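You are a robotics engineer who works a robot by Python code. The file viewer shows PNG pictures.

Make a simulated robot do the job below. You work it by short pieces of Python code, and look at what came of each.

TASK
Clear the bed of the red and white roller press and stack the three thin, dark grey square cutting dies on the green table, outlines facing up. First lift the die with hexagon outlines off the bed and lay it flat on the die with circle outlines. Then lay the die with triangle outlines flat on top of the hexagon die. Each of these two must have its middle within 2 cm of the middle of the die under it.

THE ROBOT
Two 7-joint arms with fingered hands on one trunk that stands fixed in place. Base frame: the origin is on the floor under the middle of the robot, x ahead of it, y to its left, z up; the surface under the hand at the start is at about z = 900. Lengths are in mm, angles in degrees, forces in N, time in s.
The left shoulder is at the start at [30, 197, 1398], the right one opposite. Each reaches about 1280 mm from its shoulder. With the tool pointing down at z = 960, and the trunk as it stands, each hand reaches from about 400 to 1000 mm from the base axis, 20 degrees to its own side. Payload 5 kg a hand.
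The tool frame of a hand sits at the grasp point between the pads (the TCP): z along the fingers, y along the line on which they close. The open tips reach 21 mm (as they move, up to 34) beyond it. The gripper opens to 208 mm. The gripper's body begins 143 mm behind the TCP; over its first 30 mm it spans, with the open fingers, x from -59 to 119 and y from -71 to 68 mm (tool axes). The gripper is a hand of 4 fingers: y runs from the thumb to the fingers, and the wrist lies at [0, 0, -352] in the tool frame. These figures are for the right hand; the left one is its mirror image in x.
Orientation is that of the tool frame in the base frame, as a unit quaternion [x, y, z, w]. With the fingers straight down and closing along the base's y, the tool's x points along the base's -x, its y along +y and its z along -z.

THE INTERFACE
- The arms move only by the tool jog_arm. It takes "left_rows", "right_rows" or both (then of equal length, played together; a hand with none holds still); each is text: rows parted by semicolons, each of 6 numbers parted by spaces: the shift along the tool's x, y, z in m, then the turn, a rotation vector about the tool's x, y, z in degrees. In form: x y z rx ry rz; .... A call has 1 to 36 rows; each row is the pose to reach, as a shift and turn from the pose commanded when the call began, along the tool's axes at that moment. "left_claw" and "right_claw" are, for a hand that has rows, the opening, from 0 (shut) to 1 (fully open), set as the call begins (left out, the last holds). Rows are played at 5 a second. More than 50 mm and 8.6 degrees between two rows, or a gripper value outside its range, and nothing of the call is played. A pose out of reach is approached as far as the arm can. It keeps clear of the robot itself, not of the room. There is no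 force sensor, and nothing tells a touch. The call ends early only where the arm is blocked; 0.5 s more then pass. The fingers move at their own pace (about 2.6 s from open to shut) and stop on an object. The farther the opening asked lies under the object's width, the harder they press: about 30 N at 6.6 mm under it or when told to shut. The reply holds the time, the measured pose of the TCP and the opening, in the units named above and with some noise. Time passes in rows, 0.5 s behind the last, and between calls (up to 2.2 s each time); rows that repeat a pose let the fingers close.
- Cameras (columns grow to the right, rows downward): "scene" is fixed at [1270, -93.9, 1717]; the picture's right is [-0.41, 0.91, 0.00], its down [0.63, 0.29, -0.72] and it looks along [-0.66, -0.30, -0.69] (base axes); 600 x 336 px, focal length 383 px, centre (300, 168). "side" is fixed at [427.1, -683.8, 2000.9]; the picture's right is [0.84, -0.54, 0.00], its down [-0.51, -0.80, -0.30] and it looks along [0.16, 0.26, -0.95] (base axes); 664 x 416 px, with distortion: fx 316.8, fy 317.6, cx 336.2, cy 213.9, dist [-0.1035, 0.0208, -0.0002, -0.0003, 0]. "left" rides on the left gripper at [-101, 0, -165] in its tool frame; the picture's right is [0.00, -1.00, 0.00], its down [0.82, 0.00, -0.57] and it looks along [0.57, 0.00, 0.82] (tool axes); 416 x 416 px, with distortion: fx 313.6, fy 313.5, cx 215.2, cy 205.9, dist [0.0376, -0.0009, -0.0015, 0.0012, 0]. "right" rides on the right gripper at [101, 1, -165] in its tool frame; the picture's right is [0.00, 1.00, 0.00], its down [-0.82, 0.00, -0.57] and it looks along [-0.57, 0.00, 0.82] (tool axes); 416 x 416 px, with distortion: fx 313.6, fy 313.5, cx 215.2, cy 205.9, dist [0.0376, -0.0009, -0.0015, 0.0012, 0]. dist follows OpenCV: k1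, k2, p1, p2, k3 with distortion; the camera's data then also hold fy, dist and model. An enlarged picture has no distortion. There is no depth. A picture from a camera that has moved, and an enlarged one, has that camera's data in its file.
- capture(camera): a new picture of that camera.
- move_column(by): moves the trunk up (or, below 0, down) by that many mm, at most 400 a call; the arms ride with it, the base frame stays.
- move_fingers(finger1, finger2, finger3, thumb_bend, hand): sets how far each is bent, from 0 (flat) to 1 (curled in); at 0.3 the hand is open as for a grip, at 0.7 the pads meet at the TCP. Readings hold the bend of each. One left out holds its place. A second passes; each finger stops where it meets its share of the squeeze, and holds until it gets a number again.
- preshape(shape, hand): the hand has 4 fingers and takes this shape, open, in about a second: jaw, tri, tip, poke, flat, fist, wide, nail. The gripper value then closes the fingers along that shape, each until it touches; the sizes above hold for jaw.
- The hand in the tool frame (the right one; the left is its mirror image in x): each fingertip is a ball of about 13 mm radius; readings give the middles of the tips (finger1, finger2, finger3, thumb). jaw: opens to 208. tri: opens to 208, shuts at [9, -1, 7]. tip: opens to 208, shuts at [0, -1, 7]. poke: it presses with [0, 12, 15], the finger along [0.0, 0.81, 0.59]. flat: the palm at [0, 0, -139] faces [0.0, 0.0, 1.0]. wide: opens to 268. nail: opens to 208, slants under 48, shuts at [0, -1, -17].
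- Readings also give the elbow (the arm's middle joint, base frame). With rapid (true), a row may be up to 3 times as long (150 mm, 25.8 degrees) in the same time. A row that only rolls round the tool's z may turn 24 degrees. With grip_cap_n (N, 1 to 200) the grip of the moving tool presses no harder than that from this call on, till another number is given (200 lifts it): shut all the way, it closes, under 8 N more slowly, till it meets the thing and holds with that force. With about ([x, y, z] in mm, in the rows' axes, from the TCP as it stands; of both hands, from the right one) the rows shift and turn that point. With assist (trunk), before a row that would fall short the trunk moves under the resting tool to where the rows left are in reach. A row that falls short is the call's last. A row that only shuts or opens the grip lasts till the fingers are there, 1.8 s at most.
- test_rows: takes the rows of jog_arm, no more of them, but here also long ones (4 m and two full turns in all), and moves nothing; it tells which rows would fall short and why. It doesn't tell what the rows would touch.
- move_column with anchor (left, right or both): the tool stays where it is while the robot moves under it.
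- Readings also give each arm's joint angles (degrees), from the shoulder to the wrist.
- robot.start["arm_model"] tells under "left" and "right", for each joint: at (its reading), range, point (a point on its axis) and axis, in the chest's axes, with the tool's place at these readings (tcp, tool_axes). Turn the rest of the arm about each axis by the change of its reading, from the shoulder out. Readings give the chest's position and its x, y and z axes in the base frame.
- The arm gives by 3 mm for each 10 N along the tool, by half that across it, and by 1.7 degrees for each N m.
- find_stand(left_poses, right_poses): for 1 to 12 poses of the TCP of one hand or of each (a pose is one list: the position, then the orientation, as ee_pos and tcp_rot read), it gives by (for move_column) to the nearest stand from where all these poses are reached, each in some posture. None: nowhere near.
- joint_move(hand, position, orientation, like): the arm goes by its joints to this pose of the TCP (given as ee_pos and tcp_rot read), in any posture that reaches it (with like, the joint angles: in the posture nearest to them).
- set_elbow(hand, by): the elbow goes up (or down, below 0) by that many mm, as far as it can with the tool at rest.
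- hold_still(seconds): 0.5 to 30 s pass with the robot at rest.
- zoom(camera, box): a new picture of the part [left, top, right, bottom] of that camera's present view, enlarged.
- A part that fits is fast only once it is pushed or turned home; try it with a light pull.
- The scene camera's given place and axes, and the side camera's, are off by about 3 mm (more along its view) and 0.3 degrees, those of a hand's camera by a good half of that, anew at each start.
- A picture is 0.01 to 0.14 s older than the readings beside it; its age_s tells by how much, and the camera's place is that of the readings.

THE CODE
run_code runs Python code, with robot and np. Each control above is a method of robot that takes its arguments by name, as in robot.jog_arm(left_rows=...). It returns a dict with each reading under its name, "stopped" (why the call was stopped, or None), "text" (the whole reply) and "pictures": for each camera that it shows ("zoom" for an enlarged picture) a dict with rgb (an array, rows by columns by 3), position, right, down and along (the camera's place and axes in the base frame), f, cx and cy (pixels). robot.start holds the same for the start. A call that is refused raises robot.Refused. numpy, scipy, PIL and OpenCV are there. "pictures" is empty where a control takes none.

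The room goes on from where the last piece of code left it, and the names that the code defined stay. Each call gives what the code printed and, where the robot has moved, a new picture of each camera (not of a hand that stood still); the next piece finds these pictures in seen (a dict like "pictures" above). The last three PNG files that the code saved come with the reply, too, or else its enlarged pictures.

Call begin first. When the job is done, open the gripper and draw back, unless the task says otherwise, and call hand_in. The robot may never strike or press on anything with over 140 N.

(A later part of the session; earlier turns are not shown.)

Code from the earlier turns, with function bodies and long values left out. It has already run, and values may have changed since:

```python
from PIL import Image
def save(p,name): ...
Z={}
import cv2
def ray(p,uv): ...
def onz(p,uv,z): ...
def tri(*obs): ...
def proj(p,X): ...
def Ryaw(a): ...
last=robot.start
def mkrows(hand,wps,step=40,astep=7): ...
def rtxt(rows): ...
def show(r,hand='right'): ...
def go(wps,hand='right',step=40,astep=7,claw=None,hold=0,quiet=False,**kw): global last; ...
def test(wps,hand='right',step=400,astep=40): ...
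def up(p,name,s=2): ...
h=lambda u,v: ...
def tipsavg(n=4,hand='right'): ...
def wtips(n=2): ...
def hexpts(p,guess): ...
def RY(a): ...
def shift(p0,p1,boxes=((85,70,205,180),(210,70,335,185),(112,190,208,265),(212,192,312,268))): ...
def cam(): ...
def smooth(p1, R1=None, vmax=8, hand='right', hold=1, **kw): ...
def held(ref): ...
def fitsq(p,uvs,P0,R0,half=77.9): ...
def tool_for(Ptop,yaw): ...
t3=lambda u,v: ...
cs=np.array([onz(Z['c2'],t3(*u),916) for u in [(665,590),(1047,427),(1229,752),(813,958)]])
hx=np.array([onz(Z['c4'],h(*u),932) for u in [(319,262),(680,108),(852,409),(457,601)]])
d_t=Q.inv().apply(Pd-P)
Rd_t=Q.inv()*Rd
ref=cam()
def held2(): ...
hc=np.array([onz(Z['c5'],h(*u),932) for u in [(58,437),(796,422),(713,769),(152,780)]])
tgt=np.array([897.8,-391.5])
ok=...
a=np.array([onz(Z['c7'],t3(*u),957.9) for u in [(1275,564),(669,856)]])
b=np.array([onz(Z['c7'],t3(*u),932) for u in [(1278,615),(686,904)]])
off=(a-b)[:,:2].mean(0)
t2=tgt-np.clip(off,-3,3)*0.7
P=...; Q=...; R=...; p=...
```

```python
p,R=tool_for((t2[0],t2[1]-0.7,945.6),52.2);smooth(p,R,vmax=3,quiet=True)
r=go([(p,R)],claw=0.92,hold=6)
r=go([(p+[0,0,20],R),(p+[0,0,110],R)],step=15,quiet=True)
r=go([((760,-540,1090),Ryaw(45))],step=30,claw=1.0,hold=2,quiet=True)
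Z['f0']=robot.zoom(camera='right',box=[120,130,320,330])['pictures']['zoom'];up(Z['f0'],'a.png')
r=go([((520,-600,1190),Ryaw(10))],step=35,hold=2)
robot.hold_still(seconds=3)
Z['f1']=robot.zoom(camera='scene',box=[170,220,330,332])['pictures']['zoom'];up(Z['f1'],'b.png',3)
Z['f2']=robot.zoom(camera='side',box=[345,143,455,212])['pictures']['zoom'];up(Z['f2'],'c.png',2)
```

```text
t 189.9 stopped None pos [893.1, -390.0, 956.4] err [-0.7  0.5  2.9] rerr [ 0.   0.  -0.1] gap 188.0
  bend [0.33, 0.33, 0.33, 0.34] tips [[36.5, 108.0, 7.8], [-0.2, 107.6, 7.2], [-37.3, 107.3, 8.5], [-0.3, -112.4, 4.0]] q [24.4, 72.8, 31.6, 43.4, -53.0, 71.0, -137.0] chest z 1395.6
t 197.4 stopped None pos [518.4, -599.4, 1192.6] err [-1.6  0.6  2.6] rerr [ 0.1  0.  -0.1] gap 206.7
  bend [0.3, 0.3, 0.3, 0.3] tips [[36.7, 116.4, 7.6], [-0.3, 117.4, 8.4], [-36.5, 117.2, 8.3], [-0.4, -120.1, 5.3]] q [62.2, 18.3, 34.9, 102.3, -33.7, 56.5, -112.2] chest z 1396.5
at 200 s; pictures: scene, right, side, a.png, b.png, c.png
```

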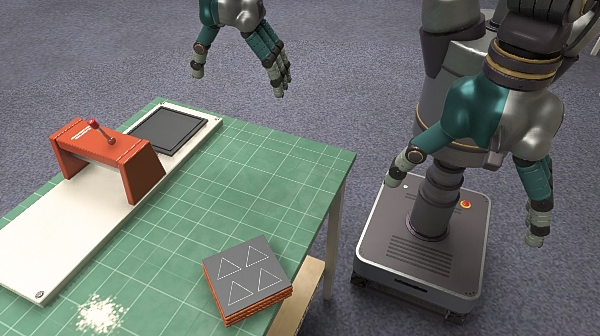

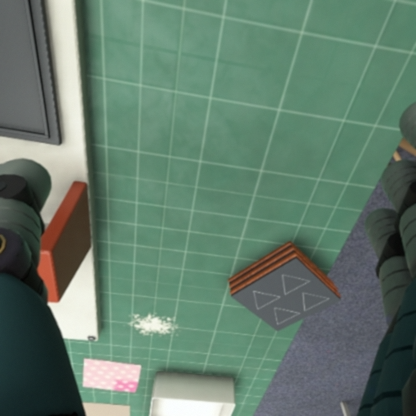

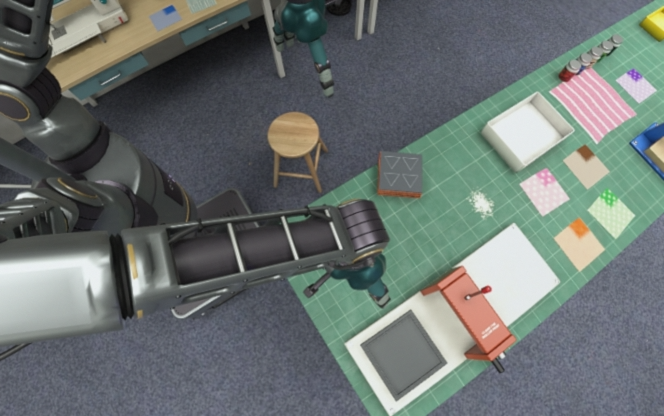

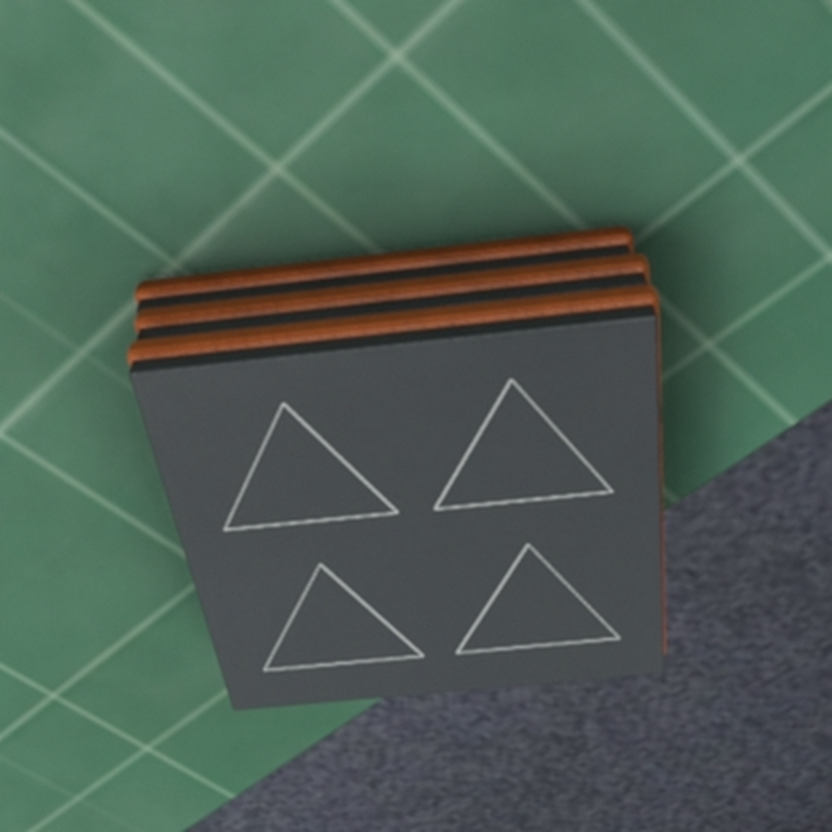

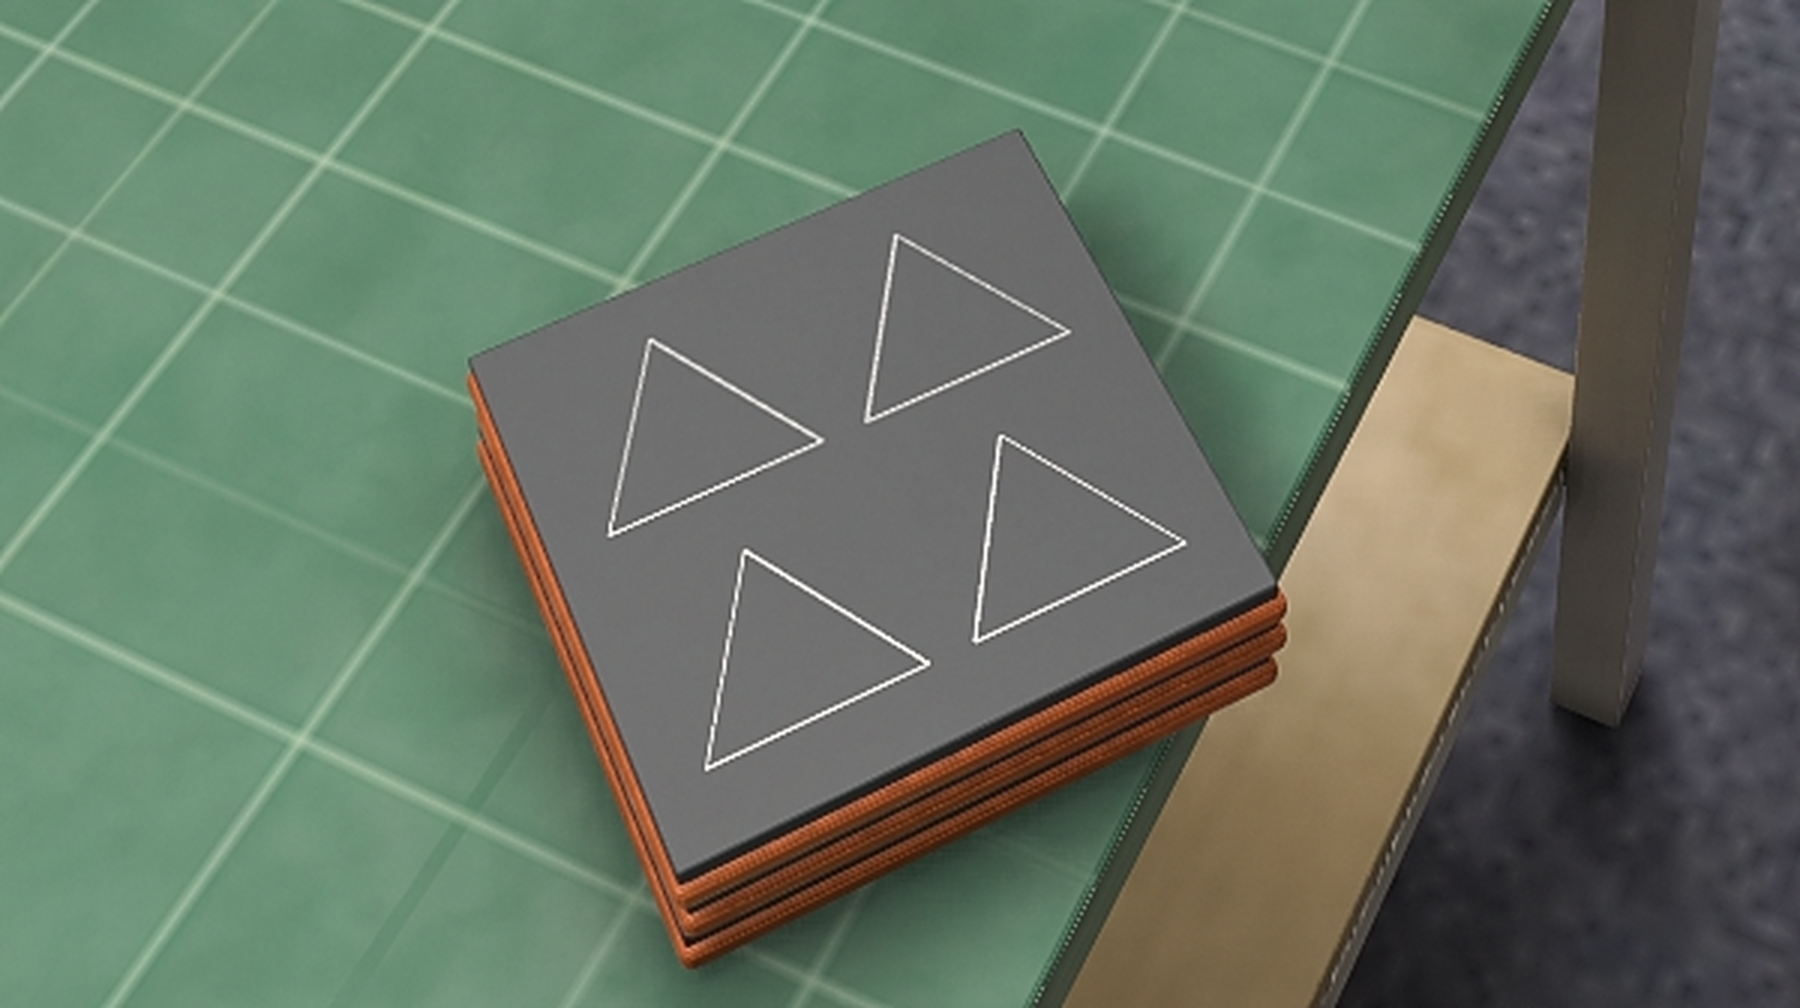

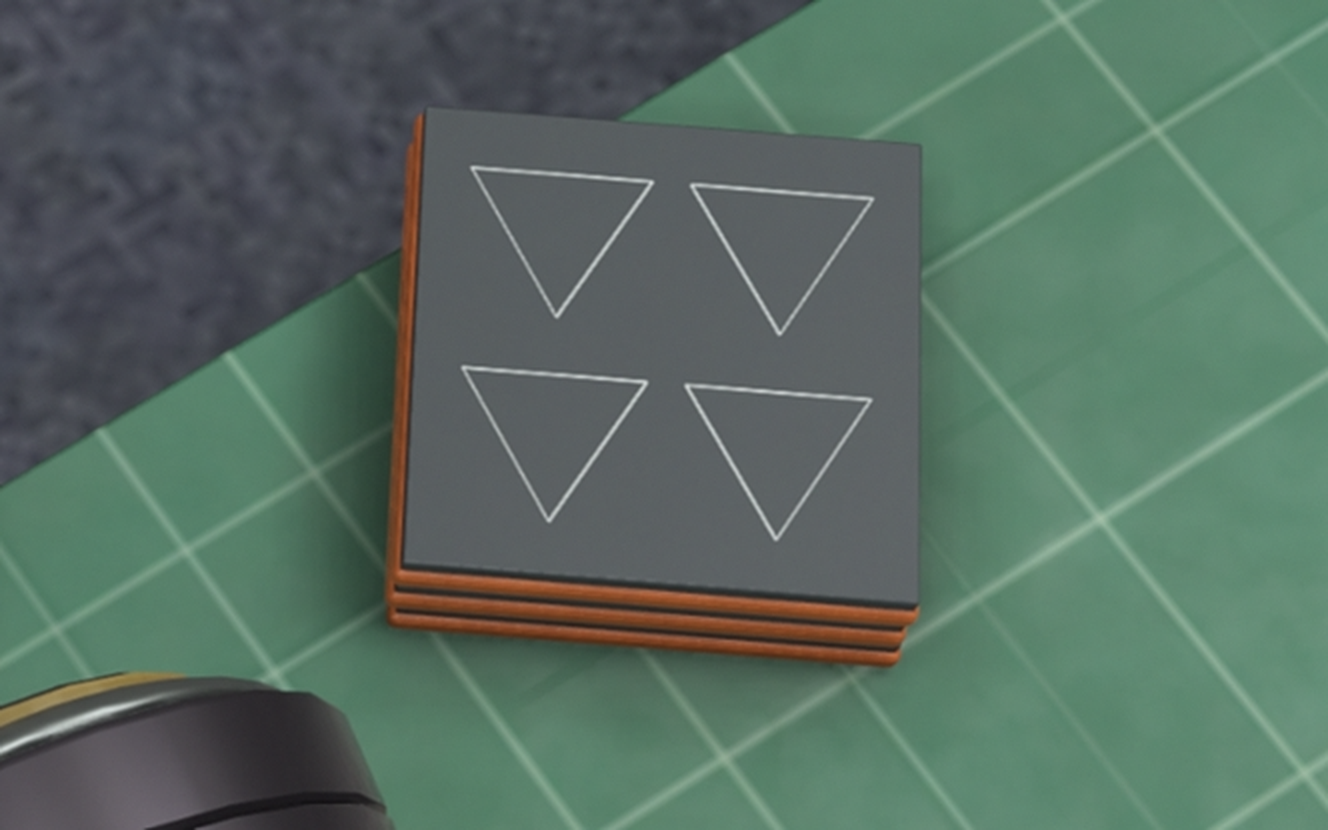

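```python
tt=np.array([onz(Z['f1'],t3(*u),948) for u in [(468,360),(1019,129),(1278,585),(678,873)]])
print('tri-hex',np.linalg.norm((tt.mean(0)-hx.mean(0))[:2]),'hex-cir',np.linalg.norm((hx.mean(0)-cs.mean(0))[:2]))
for a,b in [((468,360),(918,603)),((1019,129),(404,563)),((1278,585),(427,108)),((678,873),(921,145))]: print(tri((Z['f1'],t3(*a)),(Z['f2'],h(*b)))[0])
A=np.vstack([np.hstack([robot.start['pictures']['scene']['rgb'],seen['scene']['rgb']]),cv2.resize(np.hstack([robot.start['pictures']['side']['rgb'],seen['side']['rgb']]),(1200,376))])
Image.fromarray(A).save('a.png')
```

```text
tri-hex 0.7280286612406911 hex-cir 2.2719923341638903
[ 912.6 -502.2  947.9]
[ 789.3 -407.9  947.3]
[ 883.9 -285.3  947.8]
[1006.7 -379.6  948.9]
at 200 s; pictures: a.png
```

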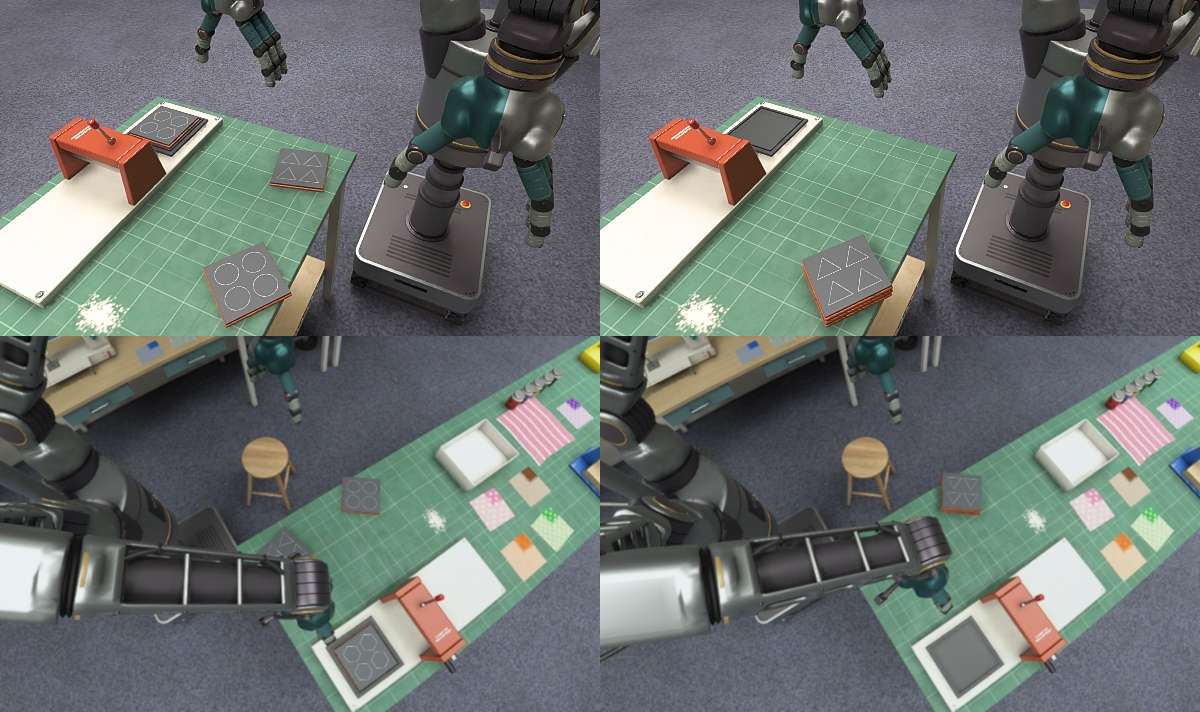

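Request:
hand_in()

```text
Handed in.
```

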